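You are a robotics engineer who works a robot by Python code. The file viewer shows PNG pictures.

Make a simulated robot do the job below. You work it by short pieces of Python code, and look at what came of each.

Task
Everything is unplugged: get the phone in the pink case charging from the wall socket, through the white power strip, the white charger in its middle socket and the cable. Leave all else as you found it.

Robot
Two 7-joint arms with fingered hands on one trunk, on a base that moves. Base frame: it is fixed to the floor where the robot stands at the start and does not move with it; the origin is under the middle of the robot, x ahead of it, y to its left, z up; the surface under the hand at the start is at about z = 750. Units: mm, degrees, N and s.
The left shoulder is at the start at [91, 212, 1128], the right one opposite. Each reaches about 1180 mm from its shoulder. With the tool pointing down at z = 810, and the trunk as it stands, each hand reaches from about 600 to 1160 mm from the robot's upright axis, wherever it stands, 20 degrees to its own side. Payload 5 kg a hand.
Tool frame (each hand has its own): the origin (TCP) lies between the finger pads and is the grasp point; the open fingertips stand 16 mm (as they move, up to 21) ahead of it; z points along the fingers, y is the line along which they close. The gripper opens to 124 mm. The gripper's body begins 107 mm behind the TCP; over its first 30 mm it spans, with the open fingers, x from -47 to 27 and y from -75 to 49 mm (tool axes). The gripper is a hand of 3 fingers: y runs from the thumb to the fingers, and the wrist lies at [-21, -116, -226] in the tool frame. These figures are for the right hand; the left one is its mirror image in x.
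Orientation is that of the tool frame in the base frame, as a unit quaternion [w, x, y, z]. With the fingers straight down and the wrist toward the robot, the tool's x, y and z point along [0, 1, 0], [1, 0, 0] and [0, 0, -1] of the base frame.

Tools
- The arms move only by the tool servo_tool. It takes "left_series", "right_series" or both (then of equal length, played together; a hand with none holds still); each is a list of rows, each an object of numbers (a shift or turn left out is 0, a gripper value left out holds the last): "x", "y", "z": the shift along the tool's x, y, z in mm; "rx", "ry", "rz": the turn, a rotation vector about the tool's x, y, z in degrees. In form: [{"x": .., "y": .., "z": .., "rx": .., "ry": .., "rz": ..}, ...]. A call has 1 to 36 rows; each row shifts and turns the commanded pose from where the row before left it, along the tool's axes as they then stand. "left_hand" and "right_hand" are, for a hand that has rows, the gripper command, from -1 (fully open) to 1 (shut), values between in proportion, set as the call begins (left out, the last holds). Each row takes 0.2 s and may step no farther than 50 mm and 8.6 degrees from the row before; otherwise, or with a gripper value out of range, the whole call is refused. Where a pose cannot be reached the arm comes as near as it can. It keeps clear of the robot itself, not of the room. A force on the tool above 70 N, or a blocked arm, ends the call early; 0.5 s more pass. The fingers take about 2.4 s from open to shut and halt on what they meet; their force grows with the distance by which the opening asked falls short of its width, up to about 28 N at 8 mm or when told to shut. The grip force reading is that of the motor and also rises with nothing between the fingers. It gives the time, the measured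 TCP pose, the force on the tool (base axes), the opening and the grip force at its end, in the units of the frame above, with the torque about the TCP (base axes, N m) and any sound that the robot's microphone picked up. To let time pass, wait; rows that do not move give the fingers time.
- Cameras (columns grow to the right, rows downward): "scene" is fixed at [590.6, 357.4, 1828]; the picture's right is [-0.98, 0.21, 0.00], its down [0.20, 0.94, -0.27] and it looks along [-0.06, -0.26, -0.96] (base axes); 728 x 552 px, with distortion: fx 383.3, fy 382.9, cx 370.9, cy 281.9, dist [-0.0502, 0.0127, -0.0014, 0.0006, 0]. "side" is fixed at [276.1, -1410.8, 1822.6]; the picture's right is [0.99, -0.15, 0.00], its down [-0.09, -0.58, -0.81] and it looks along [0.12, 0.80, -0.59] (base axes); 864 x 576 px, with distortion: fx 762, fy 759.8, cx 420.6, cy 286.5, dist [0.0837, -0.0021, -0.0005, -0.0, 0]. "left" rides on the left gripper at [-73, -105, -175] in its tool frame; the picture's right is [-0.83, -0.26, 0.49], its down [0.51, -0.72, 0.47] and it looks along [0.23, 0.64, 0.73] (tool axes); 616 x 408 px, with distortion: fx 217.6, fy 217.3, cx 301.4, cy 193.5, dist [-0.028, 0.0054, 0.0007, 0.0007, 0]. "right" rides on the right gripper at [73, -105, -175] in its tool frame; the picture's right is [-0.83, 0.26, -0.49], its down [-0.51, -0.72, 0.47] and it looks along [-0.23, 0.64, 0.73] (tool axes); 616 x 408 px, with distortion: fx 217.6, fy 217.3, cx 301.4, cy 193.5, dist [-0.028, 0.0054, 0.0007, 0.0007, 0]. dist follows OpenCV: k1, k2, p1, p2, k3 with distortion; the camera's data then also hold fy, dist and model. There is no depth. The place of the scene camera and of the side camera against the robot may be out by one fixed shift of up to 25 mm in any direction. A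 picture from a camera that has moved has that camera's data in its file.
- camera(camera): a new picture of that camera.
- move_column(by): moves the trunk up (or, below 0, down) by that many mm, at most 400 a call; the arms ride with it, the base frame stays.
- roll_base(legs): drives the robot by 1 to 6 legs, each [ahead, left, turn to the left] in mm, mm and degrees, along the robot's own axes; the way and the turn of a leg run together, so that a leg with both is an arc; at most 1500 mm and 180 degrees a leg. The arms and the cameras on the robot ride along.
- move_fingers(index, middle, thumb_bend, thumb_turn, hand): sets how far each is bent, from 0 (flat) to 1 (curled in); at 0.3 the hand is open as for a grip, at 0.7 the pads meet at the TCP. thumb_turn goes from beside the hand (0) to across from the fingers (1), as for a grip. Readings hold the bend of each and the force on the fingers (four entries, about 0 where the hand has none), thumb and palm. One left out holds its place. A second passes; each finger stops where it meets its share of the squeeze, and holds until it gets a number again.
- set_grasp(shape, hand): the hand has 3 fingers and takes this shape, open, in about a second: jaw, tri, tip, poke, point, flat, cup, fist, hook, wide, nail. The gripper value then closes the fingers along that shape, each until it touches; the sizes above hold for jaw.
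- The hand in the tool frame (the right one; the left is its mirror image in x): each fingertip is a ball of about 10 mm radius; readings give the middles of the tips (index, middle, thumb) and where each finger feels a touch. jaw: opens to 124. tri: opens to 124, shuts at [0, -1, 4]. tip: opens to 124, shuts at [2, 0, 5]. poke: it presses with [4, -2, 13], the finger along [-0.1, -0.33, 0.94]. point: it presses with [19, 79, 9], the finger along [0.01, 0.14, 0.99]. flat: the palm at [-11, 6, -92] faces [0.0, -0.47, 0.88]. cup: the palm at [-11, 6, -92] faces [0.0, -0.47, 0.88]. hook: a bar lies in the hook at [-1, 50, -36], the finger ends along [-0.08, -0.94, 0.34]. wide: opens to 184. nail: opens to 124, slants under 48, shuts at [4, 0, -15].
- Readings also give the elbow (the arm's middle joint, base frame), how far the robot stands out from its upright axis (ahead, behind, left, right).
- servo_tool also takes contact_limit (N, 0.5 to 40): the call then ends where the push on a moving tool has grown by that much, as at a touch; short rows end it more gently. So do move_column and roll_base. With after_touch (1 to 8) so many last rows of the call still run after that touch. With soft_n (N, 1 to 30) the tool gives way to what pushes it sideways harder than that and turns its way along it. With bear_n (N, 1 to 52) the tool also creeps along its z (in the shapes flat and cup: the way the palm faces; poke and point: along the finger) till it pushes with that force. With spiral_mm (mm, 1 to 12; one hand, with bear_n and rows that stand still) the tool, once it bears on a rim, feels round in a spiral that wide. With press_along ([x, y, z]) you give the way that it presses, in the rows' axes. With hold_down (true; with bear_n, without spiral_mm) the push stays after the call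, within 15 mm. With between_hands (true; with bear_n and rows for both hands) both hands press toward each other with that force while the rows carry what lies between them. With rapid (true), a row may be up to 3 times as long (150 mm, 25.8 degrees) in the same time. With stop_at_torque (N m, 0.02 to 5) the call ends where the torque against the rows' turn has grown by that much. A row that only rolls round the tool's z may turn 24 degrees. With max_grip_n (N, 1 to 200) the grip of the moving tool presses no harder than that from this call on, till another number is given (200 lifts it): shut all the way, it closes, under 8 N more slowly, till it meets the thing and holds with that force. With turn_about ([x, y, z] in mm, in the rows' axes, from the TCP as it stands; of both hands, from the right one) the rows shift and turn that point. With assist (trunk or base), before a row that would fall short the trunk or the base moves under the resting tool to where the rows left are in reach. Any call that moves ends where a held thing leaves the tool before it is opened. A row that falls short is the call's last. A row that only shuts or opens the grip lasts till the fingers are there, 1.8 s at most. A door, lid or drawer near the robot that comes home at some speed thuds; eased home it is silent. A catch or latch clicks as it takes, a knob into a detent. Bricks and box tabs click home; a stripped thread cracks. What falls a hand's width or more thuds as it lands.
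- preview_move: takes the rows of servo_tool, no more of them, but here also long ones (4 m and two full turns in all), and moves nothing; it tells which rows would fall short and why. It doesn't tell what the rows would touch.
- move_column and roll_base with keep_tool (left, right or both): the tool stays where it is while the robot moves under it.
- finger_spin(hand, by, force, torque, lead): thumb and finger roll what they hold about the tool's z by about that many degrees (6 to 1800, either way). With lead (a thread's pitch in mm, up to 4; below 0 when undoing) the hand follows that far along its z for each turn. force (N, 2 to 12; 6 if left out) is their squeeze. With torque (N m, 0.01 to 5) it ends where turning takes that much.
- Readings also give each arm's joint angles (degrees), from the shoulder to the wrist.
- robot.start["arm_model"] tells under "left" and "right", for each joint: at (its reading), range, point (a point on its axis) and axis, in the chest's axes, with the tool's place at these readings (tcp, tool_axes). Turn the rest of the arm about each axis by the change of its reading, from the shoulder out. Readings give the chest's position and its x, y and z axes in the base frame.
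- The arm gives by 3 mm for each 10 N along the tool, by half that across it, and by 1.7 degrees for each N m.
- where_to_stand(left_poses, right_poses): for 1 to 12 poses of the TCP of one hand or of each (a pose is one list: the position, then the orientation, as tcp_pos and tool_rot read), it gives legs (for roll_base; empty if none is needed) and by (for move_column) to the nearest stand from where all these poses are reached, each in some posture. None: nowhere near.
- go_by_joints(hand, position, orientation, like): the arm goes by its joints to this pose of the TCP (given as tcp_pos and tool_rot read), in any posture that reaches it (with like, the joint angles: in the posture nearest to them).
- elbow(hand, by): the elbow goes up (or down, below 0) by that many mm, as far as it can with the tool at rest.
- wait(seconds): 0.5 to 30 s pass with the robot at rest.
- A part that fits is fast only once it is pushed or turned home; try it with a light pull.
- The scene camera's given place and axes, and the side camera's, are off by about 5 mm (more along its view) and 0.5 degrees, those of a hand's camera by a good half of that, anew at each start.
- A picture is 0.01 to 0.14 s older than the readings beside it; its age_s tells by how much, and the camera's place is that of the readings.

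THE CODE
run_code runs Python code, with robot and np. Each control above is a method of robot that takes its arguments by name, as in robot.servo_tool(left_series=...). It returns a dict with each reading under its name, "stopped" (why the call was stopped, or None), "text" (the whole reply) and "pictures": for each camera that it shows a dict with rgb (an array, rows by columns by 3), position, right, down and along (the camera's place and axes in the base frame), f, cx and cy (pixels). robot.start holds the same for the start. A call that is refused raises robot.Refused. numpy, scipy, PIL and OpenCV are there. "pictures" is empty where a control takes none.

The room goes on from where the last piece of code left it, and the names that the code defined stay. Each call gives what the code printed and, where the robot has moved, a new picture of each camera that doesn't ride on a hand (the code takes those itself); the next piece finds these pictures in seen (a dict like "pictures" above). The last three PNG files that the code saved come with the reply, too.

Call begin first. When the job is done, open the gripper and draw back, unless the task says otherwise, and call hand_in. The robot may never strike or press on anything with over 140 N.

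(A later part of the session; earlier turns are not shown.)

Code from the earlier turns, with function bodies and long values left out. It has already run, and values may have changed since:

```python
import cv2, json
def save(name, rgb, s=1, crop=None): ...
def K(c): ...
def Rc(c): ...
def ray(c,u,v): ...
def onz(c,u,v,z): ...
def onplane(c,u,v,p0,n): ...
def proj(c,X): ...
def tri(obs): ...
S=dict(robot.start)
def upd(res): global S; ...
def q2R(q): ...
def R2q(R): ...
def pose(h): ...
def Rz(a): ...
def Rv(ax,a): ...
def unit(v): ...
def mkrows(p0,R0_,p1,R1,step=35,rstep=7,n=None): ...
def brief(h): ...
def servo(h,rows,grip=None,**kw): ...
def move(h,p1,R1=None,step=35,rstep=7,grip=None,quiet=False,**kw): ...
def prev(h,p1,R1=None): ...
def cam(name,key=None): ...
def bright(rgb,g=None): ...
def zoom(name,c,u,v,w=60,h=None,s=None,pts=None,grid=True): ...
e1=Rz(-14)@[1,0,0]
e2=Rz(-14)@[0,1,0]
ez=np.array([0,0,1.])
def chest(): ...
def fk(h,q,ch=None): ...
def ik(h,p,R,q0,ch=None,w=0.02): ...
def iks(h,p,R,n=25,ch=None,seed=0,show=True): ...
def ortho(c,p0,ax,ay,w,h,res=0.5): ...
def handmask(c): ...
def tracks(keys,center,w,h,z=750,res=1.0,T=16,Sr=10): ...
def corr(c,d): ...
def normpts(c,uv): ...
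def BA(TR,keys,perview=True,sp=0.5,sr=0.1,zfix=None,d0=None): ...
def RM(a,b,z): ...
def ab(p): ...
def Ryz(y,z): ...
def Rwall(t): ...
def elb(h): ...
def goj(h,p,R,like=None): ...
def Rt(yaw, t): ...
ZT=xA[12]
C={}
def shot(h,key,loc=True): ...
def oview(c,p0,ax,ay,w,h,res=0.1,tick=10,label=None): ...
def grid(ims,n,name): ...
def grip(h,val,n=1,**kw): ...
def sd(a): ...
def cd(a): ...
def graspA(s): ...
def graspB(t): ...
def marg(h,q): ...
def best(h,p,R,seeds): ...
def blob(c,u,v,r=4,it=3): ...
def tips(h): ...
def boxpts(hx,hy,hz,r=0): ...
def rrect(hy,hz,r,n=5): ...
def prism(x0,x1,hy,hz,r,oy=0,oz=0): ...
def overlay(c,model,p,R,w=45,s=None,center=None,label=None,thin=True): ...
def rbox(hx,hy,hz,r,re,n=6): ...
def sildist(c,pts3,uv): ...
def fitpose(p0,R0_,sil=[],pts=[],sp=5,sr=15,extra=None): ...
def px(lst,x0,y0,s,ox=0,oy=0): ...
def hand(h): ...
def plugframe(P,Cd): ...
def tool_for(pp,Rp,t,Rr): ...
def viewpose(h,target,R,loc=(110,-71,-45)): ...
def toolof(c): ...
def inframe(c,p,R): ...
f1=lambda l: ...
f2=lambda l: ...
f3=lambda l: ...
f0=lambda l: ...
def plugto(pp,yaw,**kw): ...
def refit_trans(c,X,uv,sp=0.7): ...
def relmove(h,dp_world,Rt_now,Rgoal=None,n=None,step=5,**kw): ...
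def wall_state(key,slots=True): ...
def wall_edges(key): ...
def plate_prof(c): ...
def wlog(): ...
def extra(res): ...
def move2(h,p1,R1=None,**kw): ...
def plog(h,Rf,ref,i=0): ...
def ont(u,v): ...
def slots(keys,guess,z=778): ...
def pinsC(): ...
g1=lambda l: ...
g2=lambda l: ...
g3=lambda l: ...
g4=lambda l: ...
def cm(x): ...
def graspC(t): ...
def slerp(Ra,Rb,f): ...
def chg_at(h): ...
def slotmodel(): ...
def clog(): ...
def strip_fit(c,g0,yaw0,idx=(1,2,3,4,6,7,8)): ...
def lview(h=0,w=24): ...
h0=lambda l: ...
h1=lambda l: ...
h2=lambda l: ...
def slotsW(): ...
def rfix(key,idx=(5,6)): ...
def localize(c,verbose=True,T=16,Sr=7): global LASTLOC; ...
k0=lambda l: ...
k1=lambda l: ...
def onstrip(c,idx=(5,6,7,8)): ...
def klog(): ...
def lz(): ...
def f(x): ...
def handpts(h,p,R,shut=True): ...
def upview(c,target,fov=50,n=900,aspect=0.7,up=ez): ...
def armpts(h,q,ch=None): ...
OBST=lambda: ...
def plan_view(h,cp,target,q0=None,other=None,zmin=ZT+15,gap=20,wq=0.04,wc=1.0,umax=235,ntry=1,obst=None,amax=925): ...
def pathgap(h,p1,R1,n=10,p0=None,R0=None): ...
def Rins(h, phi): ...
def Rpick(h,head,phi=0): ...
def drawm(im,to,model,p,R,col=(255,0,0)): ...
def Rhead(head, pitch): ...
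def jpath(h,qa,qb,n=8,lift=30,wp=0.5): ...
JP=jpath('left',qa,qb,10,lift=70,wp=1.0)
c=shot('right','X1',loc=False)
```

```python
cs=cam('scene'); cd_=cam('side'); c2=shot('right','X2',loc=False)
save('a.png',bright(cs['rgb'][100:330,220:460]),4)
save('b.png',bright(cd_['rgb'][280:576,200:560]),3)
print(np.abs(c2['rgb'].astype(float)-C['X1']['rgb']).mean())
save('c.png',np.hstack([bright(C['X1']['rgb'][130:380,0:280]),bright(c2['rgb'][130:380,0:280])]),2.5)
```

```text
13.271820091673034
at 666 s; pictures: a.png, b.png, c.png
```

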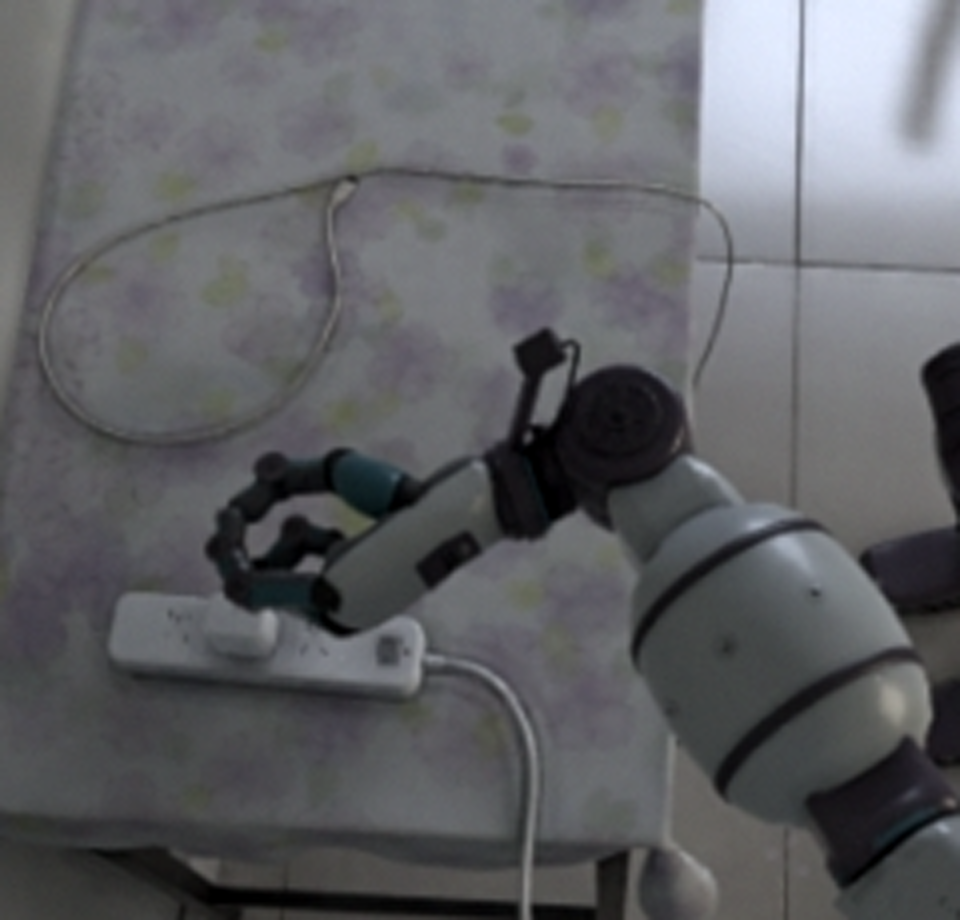

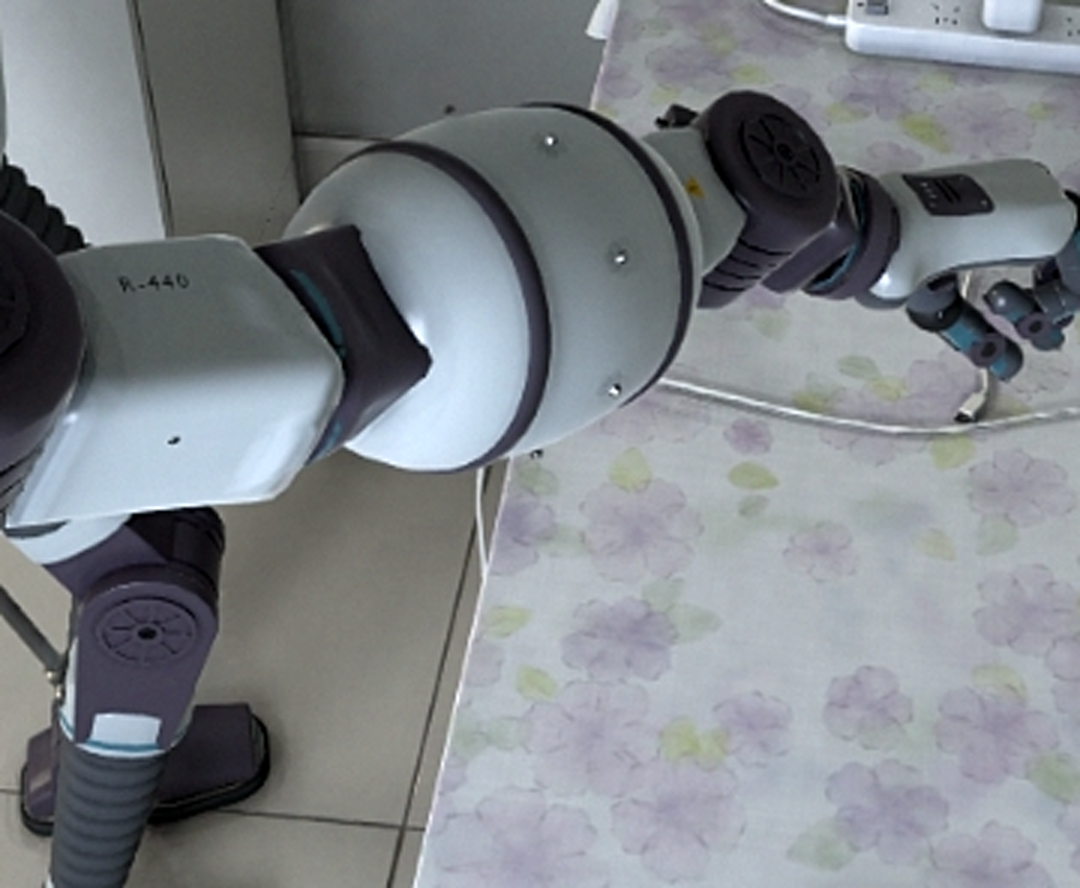

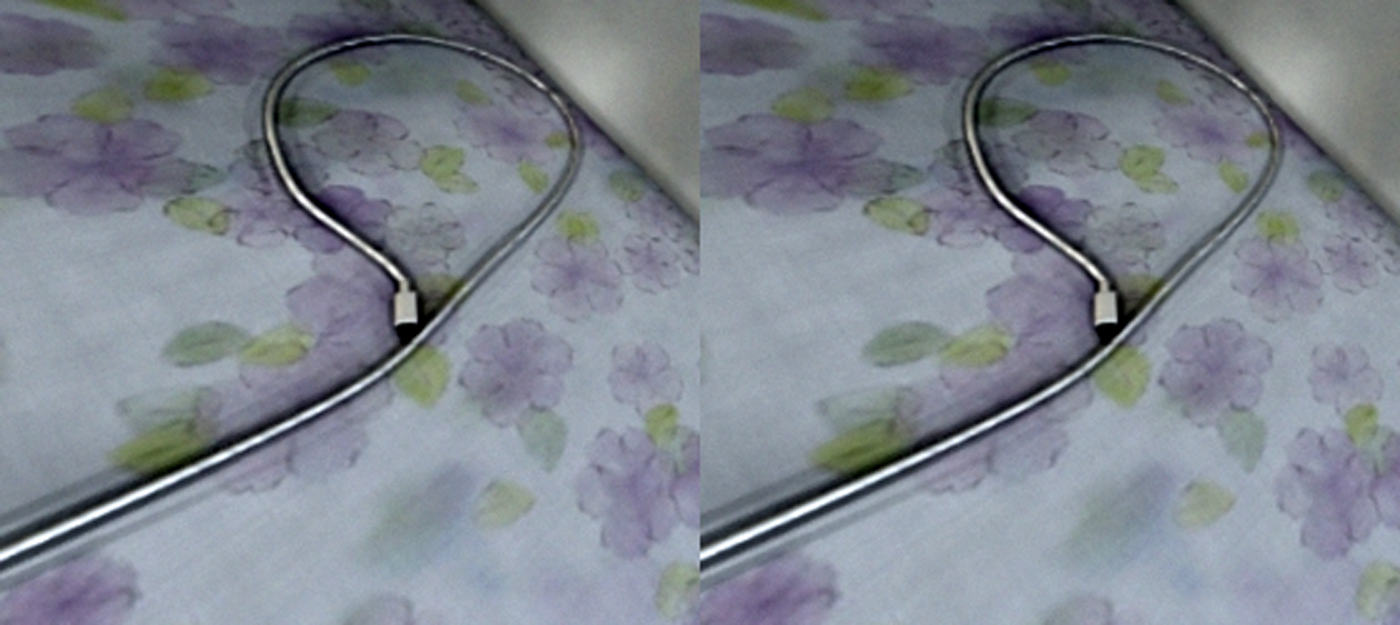

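```python
upd(robot.set_grasp(shape='tip',hand='left')); upd(robot.wait(seconds=0.8)); grip('left',0.9,3,max_grip_n=12)
qa=np.array(S['left_joint angles'])
tgt=RM(410,-250,350)
pL,RL,qL=plan_view('left',RM(300,-20,900),tgt,q0=[90,50,-110,120,50,20,60],ntry=4,gap=40,zmin=ZT+60,wc=0.3)
JP=jpath('left',qa,qL,6,lift=30,wp=1.0)
```

```text
left cost 5 camerr [-0.  2.  5.] tcp [ 394. -197.  831.] q [  91.   36. -120.  127.    8.   -6.   19.] gap 250 zmin 809 el [ 339.  413. 1157.] uv [507. 344.]
[ 65.  48. -90. 116. 123.  63.   2.] tcp [670.  58. 947.] head 76 pitch 72 y [0.58 0.77 0.29] zmin 872 el [ 191.  455. 1061.]
[ 69.  52. -97. 115. 100.  49.   6.] tcp [616.   6. 938.] head 54 pitch 53 y [0.72 0.41 0.56] zmin 854 el [ 182.  476. 1091.]
[  75.   53. -103.  116.   77.   35.    9.] tcp [560. -45. 922.] head 41 pitch 33 y [ 0.68 -0.05  0.73] zmin 867 el [ 194.  487. 1122.]
[  83.   51. -109.  118.   54.   21.   12.] tcp [505. -96. 897.] head 27 pitch 13 y [ 0.45 -0.49  0.75] zmin 872 el [ 228.  483. 1147.]
[  89.   45. -114.  123.   31.    8.   16.] tcp [ 450. -147.  866.] head 11 pitch -5 y [ 0.09 -0.79  0.61] zmin 844 el [ 281.  459. 1162.]
[  91.   36. -120.  127.    8.   -6.   19.] tcp [ 394. -197.  831.] head -5 pitch -22 y [-0.25 -0.88  0.41] zmin 809 el [ 339.  413. 1157.]
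at 671 s; pictures: scene, side
```

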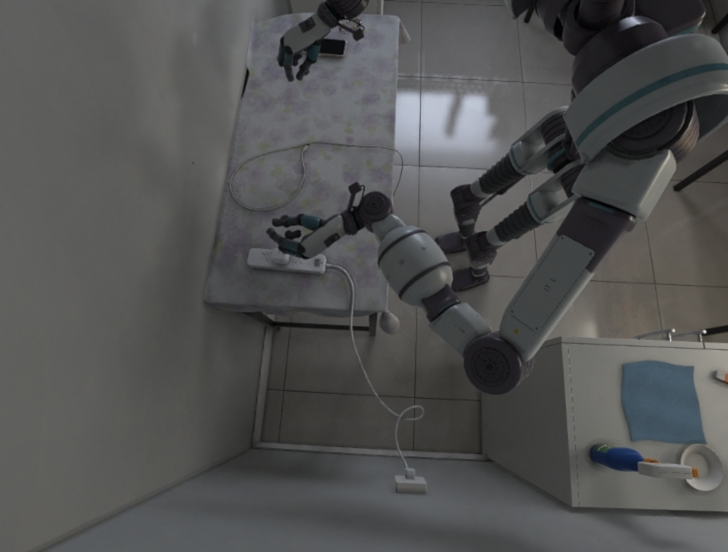

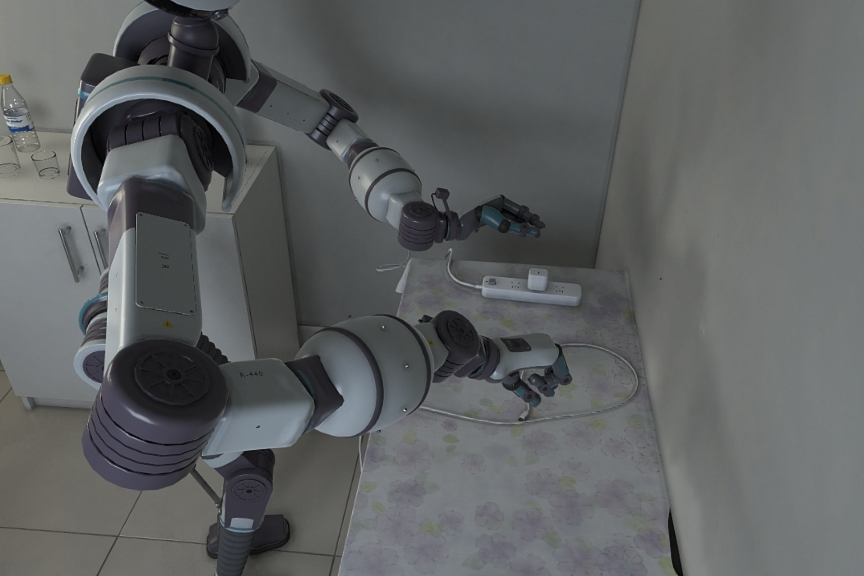

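```python
for i in (1,3):
    p,R,q=JP[i]; move('left',p,R,quiet=True)
move('left',pL+20*ez,RL); elb('left')
c=shot('left','X3',loc=False); save('a.png',bright(c['rgb']),2)
```

```text
left t 678.2 p [ 335.2 -284.5  854.2] y [-0.45 -0.79  0.41] z [ 0.18 -0.53 -0.83] F [0.2, -1.3, -0.4] w 6.6 g 0.0 J [89.0, 38.4, -115.2, 128.9, 37.9, -7.9, -10.3] el [414.0, 335.7, 1154.7] stop None
   err [0.25 2.22 2.89] 0.45
   elbow room [ 320.49  425.88 1154.7 ]
at 678 s; pictures: scene, side, a.png
```

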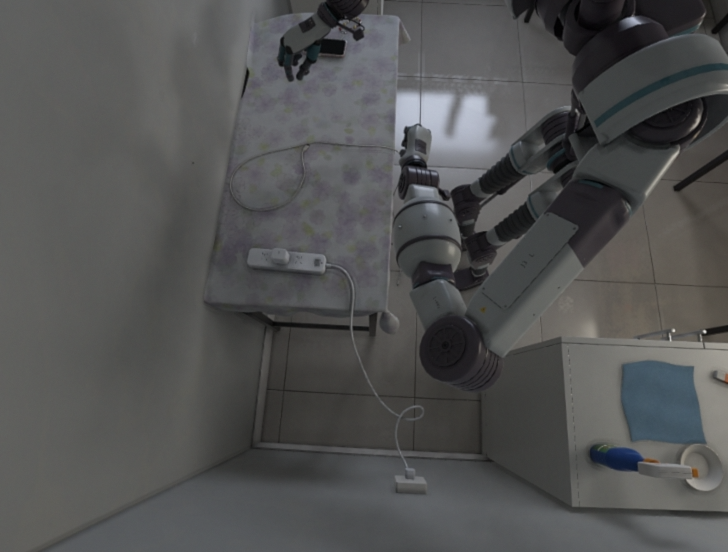

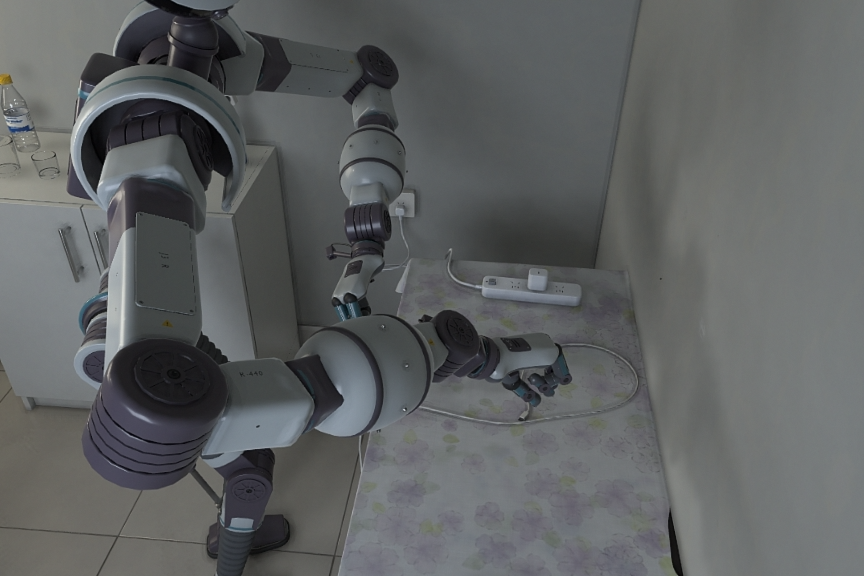

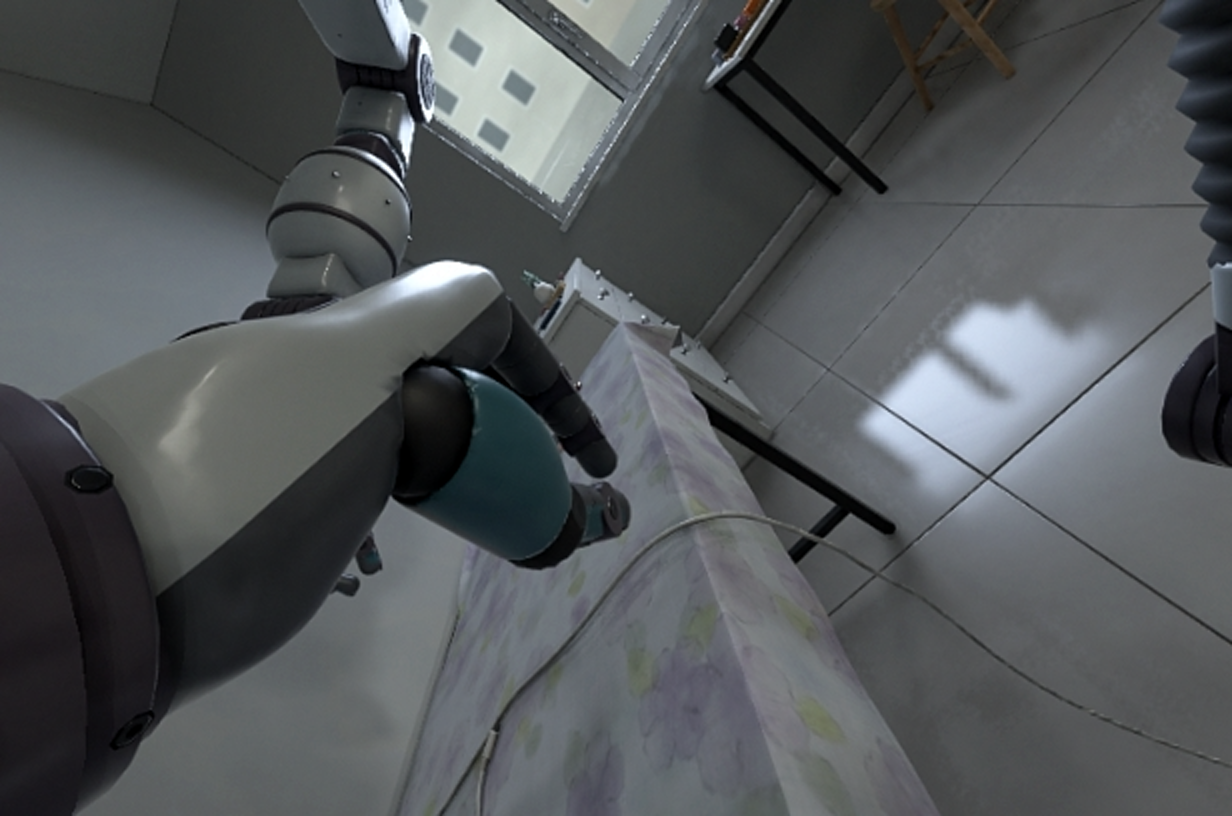

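```python
tgt=RM(450,-150,50)
pL,RL,qL=plan_view('left',RM(290,-40,930),tgt,ntry=4,gap=40,zmin=ZT+40,wc=0.3); pathgap('left',pL,RL)
move('left',pL,RL); elb('left')
c=shot('left','X4',loc=False); save('a.png',bright(c['rgb']),2)
```

```text
left cost 0 camerr [0. 0. 1.] tcp [ 388. -190.  811.] q [  89.   33. -115.  129.   36.  -27.   -6.] gap 250 zmin 789 el [ 352.  391. 1139.] uv [506. 344.]
path gap 238 zmin 789 amax 422 rot 16
left t 679.9 p [ 329.4 -278.5  811. ] y [-0.45 -0.88  0.15] z [ 0.23 -0.29 -0.93] F [0.2, -0.1, -0.4] w 6.6 g 0.0 J [87.2, 33.1, -113.7, 129.3, 37.1, -28.1, -8.0] el [427.9, 294.0, 1131.6] stop None
   err [-0.75 -0.05 -0.36] 0.3
   elbow room [ 344.06  388.79 1131.6 ]
at 680 s; pictures: scene, side, a.png
```

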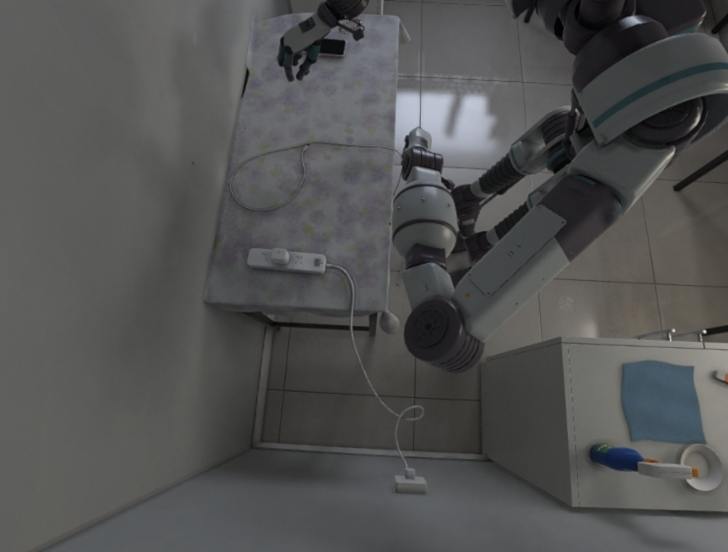

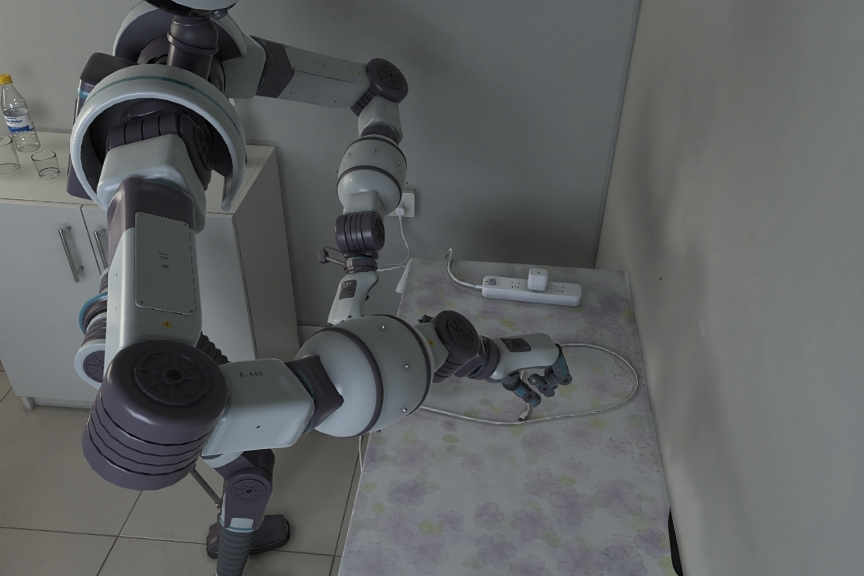

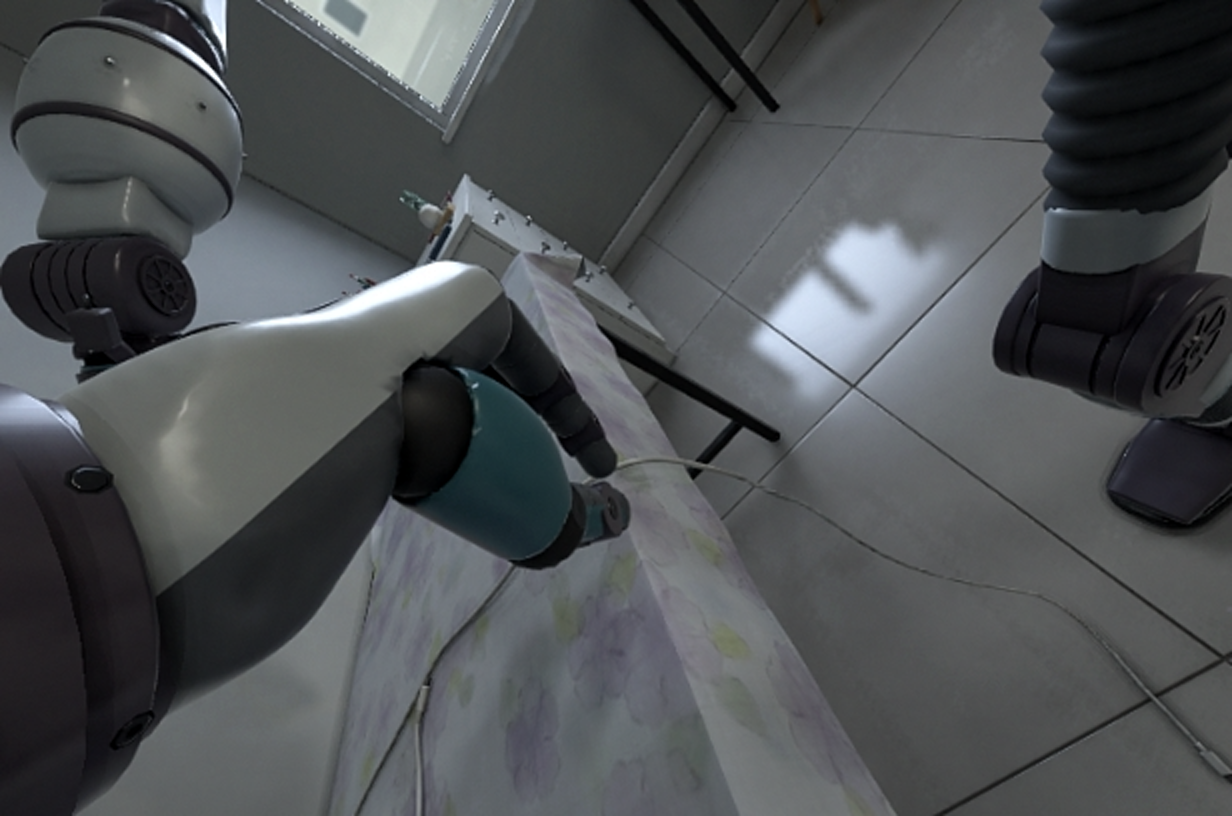

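```python
arch0=RM(415,-252,742)
pL,RL,qL=plan_view('left',arch0+260*e2-50*e1+70*ez,arch0,ntry=3,gap=40,zmin=ZT+30,wc=0.5); pathgap('left',pL,RL)
move('left',pL,RL); shot('left','Y1',loc=False)
RG=Rv(e2,-25)@Rt(90-14,0); print(RG.T@np.c_[e1,e2,ez])
pG=arch0-90*RG[:,2]
print(best('right',arch0,RG,[S['right_joint angles']])); pathgap('right',pG,RG)
```

```text
left cost 2 camerr [ 0. -0.  0.] tcp [ 482. -172.  803.] q [  75.   41. -106.  115.   23.    9.  -19.] gap 195 zmin 781 el [ 264.  428. 1081.] uv [367. 172.]
path gap 195 zmin 781 amax 504 rot 31
left t 681.3 p [ 427.5 -284.   801.7] y [-0.53 -0.71  0.46] z [ 0.4  -0.69 -0.61] F [-0.2, 0.2, 0.1] w 6.6 g 0.0 J [75.5, 40.9, -106.7, 114.6, 23.2, 9.7, -19.3] el [363.9, 348.8, 1082.9] stop None
   err [ 1.12 -0.05 -1.  ] 0.34
[[-0.91 -0.   -0.42]
 [-0.    1.   -0.  ]
 [ 0.42  0.   -0.91]]
(np.float64(7.339500962432368), array([ 30.21,  73.73, -70.17, 136.66,  -1.38, -31.64,   9.14]))
path gap 32 zmin 802 amax 763 rot 68
at 681 s; pictures: scene, side
```

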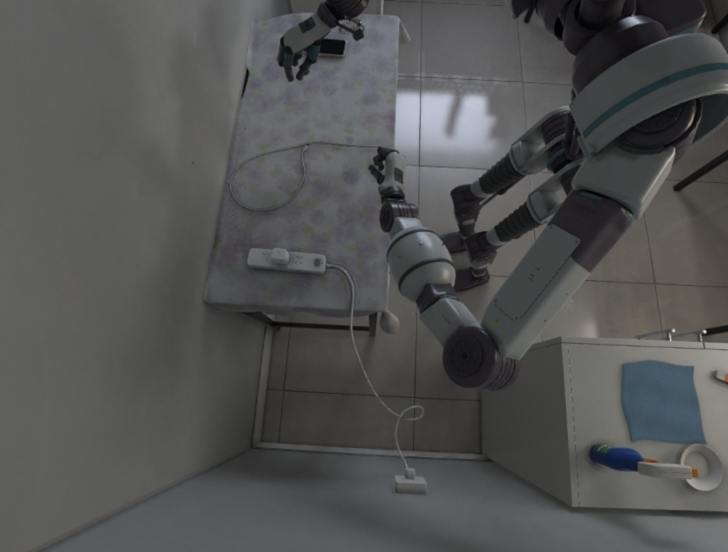

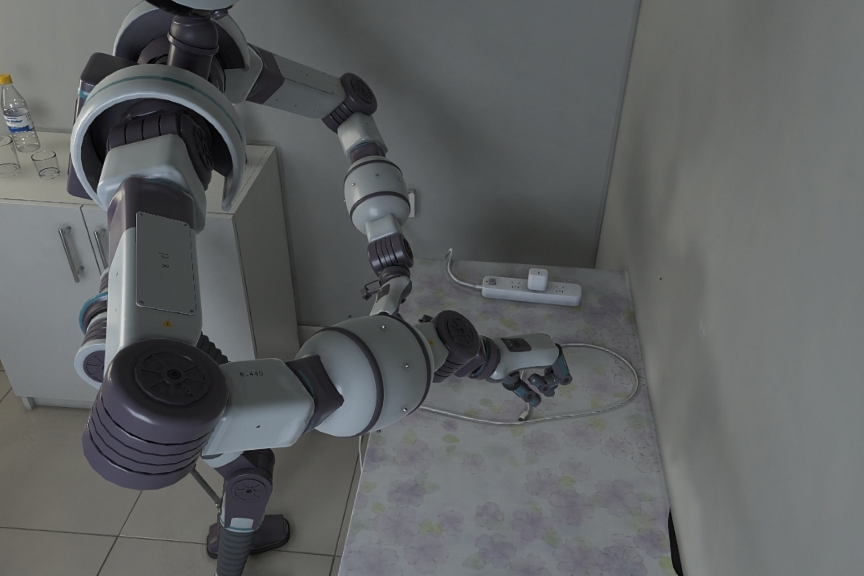

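```python
p,R=pose('left'); move('left',p+80*e2,R,quiet=True); shot('left','Y2',loc=False)
RG=Rv(e2,-8)@Rt(90-14,0); pG=arch0-75*RG[:,2]
print(best('right',arch0,RG,[S['right_joint angles']])); pathgap('right',pG,RG)
grip('right',0.45,3,max_grip_n=14)
move('right',pG,RG); elb('right'); c=shot('right','Y3',loc=False)
ims=[]
for k in ['Y1','Y2','Y3']:
    im,to,back=upview(C[k],arch0,70,n=700,aspect=0.9,up=(ez if k!='Y3' else e1)); ims.append(im); 
    q=to(arch0)[0]; cv2.circle(im,(int(q[0]),int(q[1])),3,(255,0,0),-1)
grid(ims,2,'a.png')
```

```text
(np.float64(11.020558352040524), array([ 41.68,  73.97, -73.34, 132.98,  40.07, -30.28, -11.78]))
path gap 88 zmin 794 amax 762 rot 67
right t 686.6 p [ 332.5 -341.7  815.9] y [ 0.24  0.97 -0.  ] z [ 0.14 -0.03 -0.99] F [0.3, -0.8, -0.1] w 30.7 g 0.0 J [30.7, 77.8, -56.0, 141.7, 45.7, -36.7, -13.7] el [93.5, -824.6, 1182.7] stop None
   err [ 0.92  0.69 -0.37] 0.44
   elbow room [ 290.21 -777.49 1182.7 ]
at 687 s; pictures: scene, side, a.png
```

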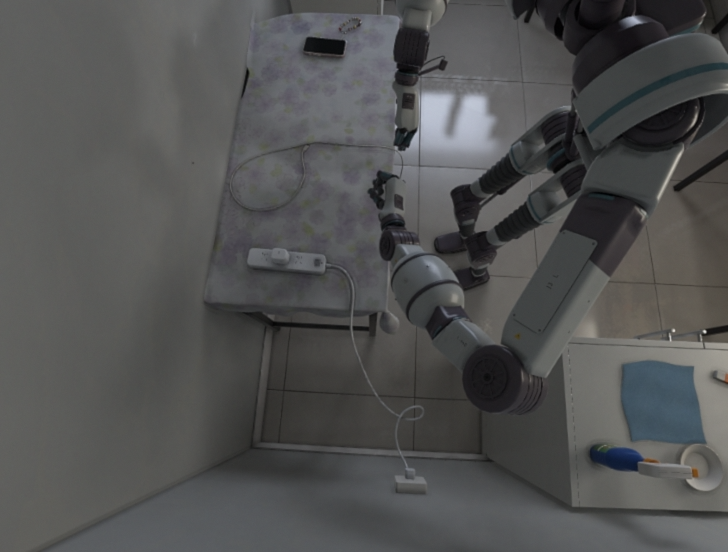

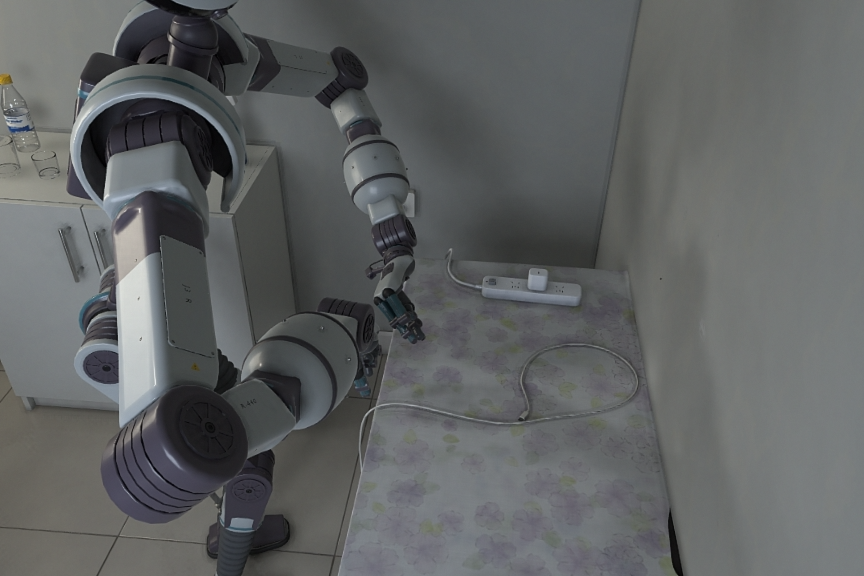

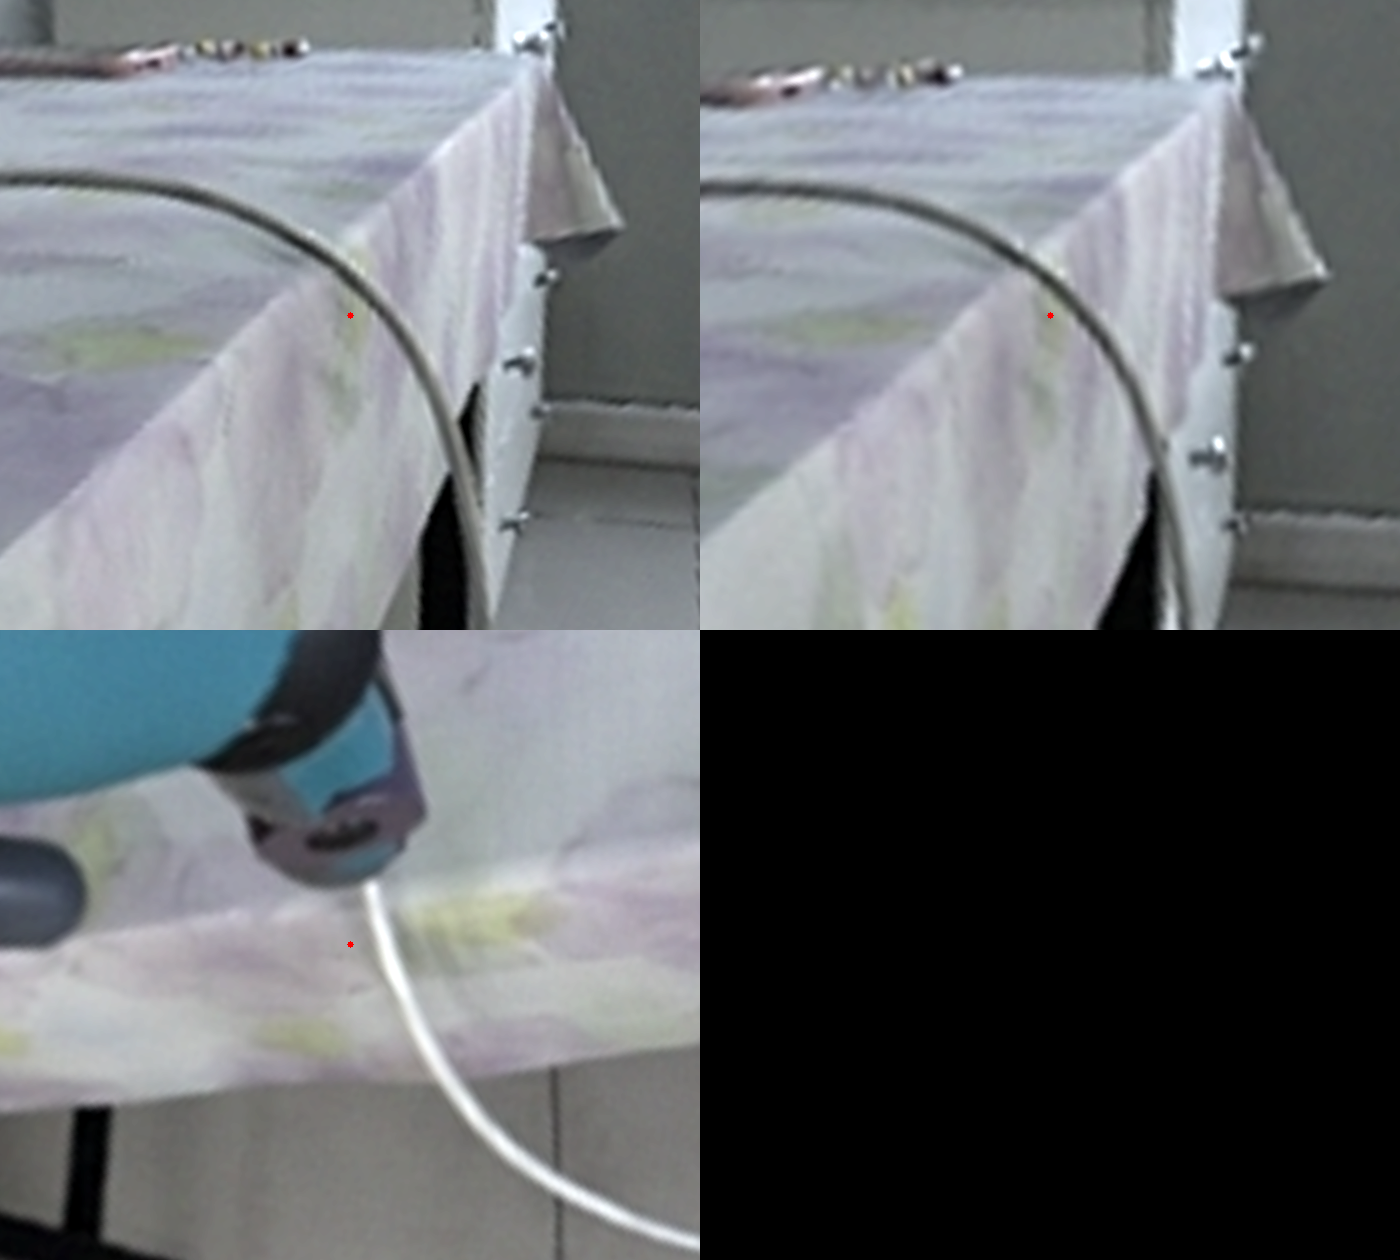

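```python
def curve3(c1,uv1,c2,uv2):
    uv2=np.array(uv2,float); t=np.linspace(0,len(uv2)-1,400); d2=np.c_[np.interp(t,range(len(uv2)),uv2[:,0]),np.interp(t,range(len(uv2)),uv2[:,1])]
    rs=[ray(c2,*q) for q in d2]; o2=rs[0][0]; D2=np.array([r[1] for r in rs]); out=[]
    for q in uv1:
        o,d=ray(c1,*q); n=np.cross(d,D2); n/=np.linalg.norm(n,axis=1)[:,None]; dist=np.abs(n@(o2-o)); i=np.argmin(dist)
        X,res=tri([(c1,*q),(c2,*d2[i])]); out.append(X); print(ab(X).round(1),'miss %.1f'%dist[i],i)
    return np.array(out)
_,to1,b1=upview(C['Y1'],arch0,70,n=700,aspect=0.9); _,to3,b3=upview(C['Y3'],arch0,70,n=700,aspect=0.9,up=e1)
uv1=b1([(100,178),(200,200),(290,238),(340,270),(385,318),(420,370),(450,435),(470,510),(482,600)])
uv3=b3([(371,883-630),(378,930-630),(395,985-630),(425,1045-630),(465,1105-630),(510,1152-630),(560,1188-630),(630,1222-630),(698,1243-630)])
CV=curve3(C['Y1'],uv1,C['Y3'],uv3)
for q in uv1[:4]: print(ab(onplane(C['Y1'],*q,RM(0,-262,0),e2)))
print(S['right_fingertips'])
```

```text
[ 445.3 -252.6  757.2] miss 46.3 0
[ 435.1 -257.9  757. ] miss 26.9 0
[ 425.9 -260.5  753.8] miss 7.2 0
[ 418.7 -260.4  749.2] miss 0.0 27
[ 409.1 -259.7  739.6] miss 0.1 87
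[ 401.8 -260.1  728.8] miss 0.0 130
[ 395.4 -260.9  714.7] miss 0.0 170
[ 390.9 -261.   698.2] miss 0.1 204
[ 387.9 -261.5  677.4] miss 0.1 240
[ 470.28 -262.    766.36]
[ 448.6  -262.    762.41]
[ 429.51 -262.    755.11]
[ 419.01 -262.    748.79]
[[0.9, 26.6, 5.9], [-12.7, -4.1, -55.4], [0.4, -28.4, 4.3]]
at 687 s; pictures: none, as the robot has not moved
```

```python
gA=RM(468,-261,766); RG=Rt(90-14,0); tipm=np.array([1.0,-0.5,5.0])
pG=gA-RG@tipm
move('right',pG+40*ez,RG); c=shot('right','Y4',loc=False)
im,to,back=upview(c,gA,50,n=700,aspect=0.9,up=e1); q=to(gA)[0]; cv2.circle(im,(int(q[0]),int(q[1])),3,(255,0,0),-1)
for X_ in [RM(448.6,-262,762.4),RM(429.5,-261,755)]:
    q=to(X_)[0]; cv2.circle(im,(int(q[0]),int(q[1])),3,(0,255,0),-1)
move2('right',pG,RG,step=8,contact_limit=3)
c=shot('right','Y5',loc=False); im2,to,back=upview(c,gA,50,n=700,aspect=0.9,up=e1); q=to(gA)[0]; cv2.circle(im2,(int(q[0]),int(q[1])),3,(255,0,0),-1)
c=shot('left','Y6',loc=False); im3,to,back=upview(c,gA,50,n=700,aspect=0.9); q=to(gA)[0]; cv2.circle(im3,(int(q[0]),int(q[1])),3,(255,0,0),-1)
grid([im,im2,im3],2,'a.png')
```

```text
right t 687.4 p [ 390.2 -365.9  810.3] y [0.24 0.97 0.01] z [-0.    0.01 -1.  ] F [0.1, -0.3, -0.1] w 30.6 g 0.0 J [39.8, 75.0, -55.6, 131.0, 74.2, -40.9, -31.0] el [121.6, -813.2, 1174.0] stop None
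   err [-1.85  0.32 -0.7 ] 0.44
right t 689.4 p [ 392.3 -366.8  771.5] y [ 0.25  0.97 -0.01] z [-0.   -0.01 -1.  ] F [0.0, -1.2, 0.0] w 30.6 g 0.0 J [38.0, 72.3, -57.0, 127.4, 71.5, -39.8, -32.2] el [123.9, -807.2, 1149.8] stop None
   err [ 0.25 -0.58  0.5 ]
at 689 s; pictures: scene, side, a.png
```

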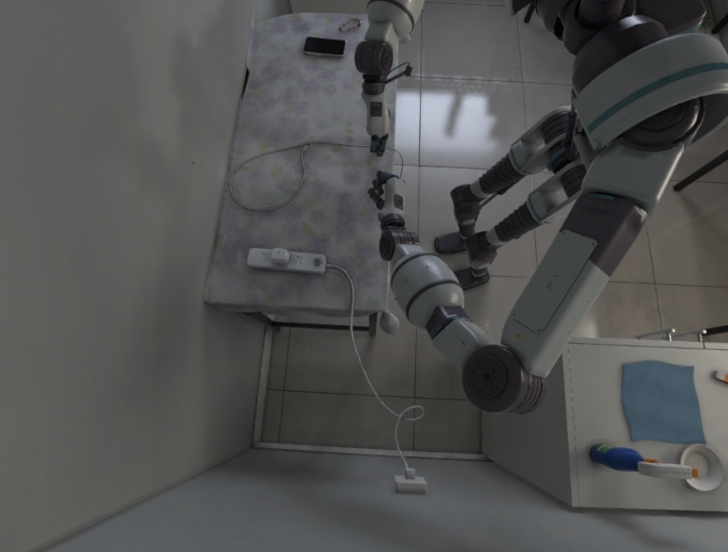

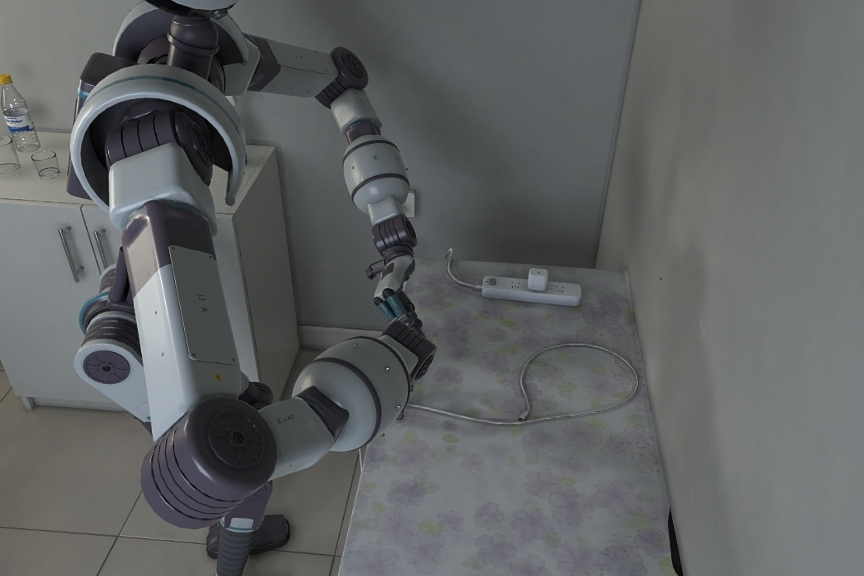

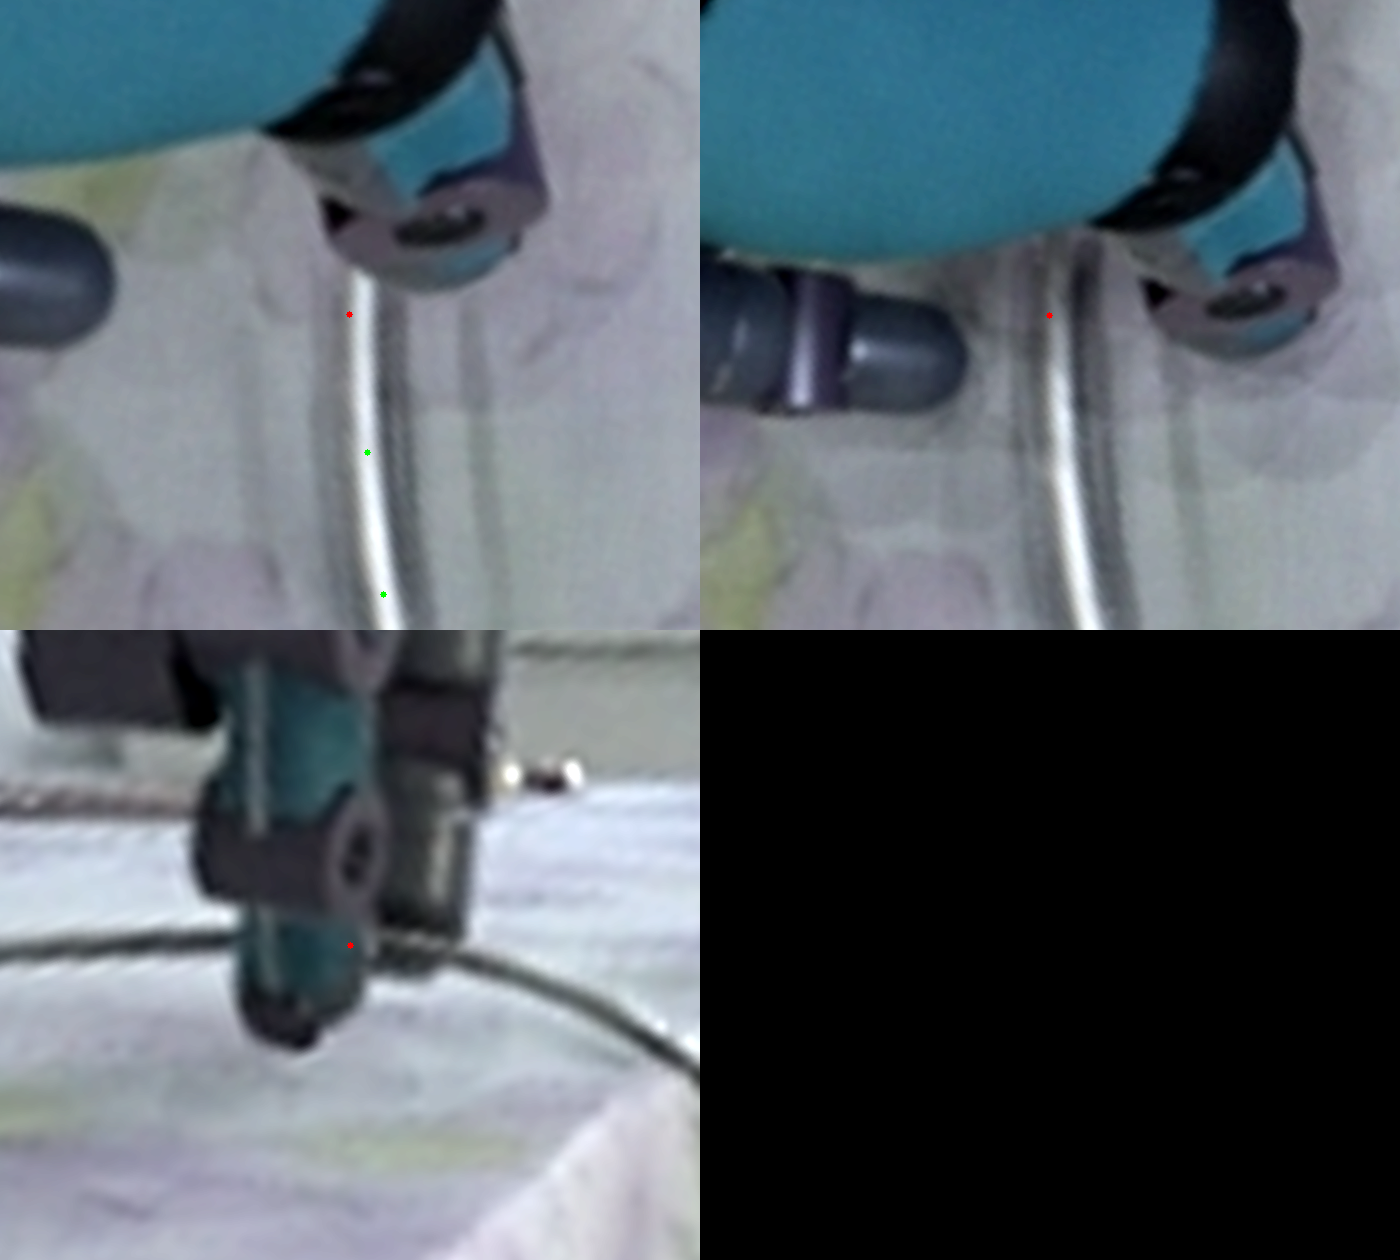

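```python
servo('right',[{'z':1.2}])
grip('right',1.0,6,max_grip_n=12); brief('right'); print(S['right_finger forces'],S['right_touch'],S['right_fingertips'])
p,R=pose('right'); move('right',p+50*ez+30*e1,R,step=12); print(S['right_finger forces'],S['right_touch'])
c=shot('right','Y7',loc=False); save('a.png',bright(c['rgb']),2)
```

```text
right t 692.5 p [ 393.2 -367.3  769.4] y [ 0.25  0.97 -0.01] z [-0.   -0.01 -1.  ] F [0.1, 0.8, 0.4] w 0.0 g 12.1 J [39.6, 72.5, -58.6, 127.4, 71.4, -39.2, -31.9] el [126.1, -809.6, 1150.3] stop None
[0.1, 0.0, 0.0, 0.0, 0.0, 0.0] [None, [-16.4, 27.6, -27.2], None] [[4.7, 3.5, 4.9], [-13.6, -4.5, -69.5], [2.7, -13.1, 3.9]]
right t 693.9 p [ 421.1 -372.9  819.5] y [ 0.25  0.97 -0.01] z [-0.   -0.01 -1.  ] F [-0.4, 1.0, -0.5] w 0.0 g 12.0 J [43.7, 73.8, -55.5, 128.5, 77.8, -43.8, -32.8] el [133.4, -811.0, 1167.8] stop None
   err [-1.21  1.66  0.1 ] 0.11
[0.0, 0.1, 0.0, 0.0, 0.0, 0.0] [None, [-16.4, 27.6, -27.2], None]
at 694 s; pictures: scene, side, a.png
```

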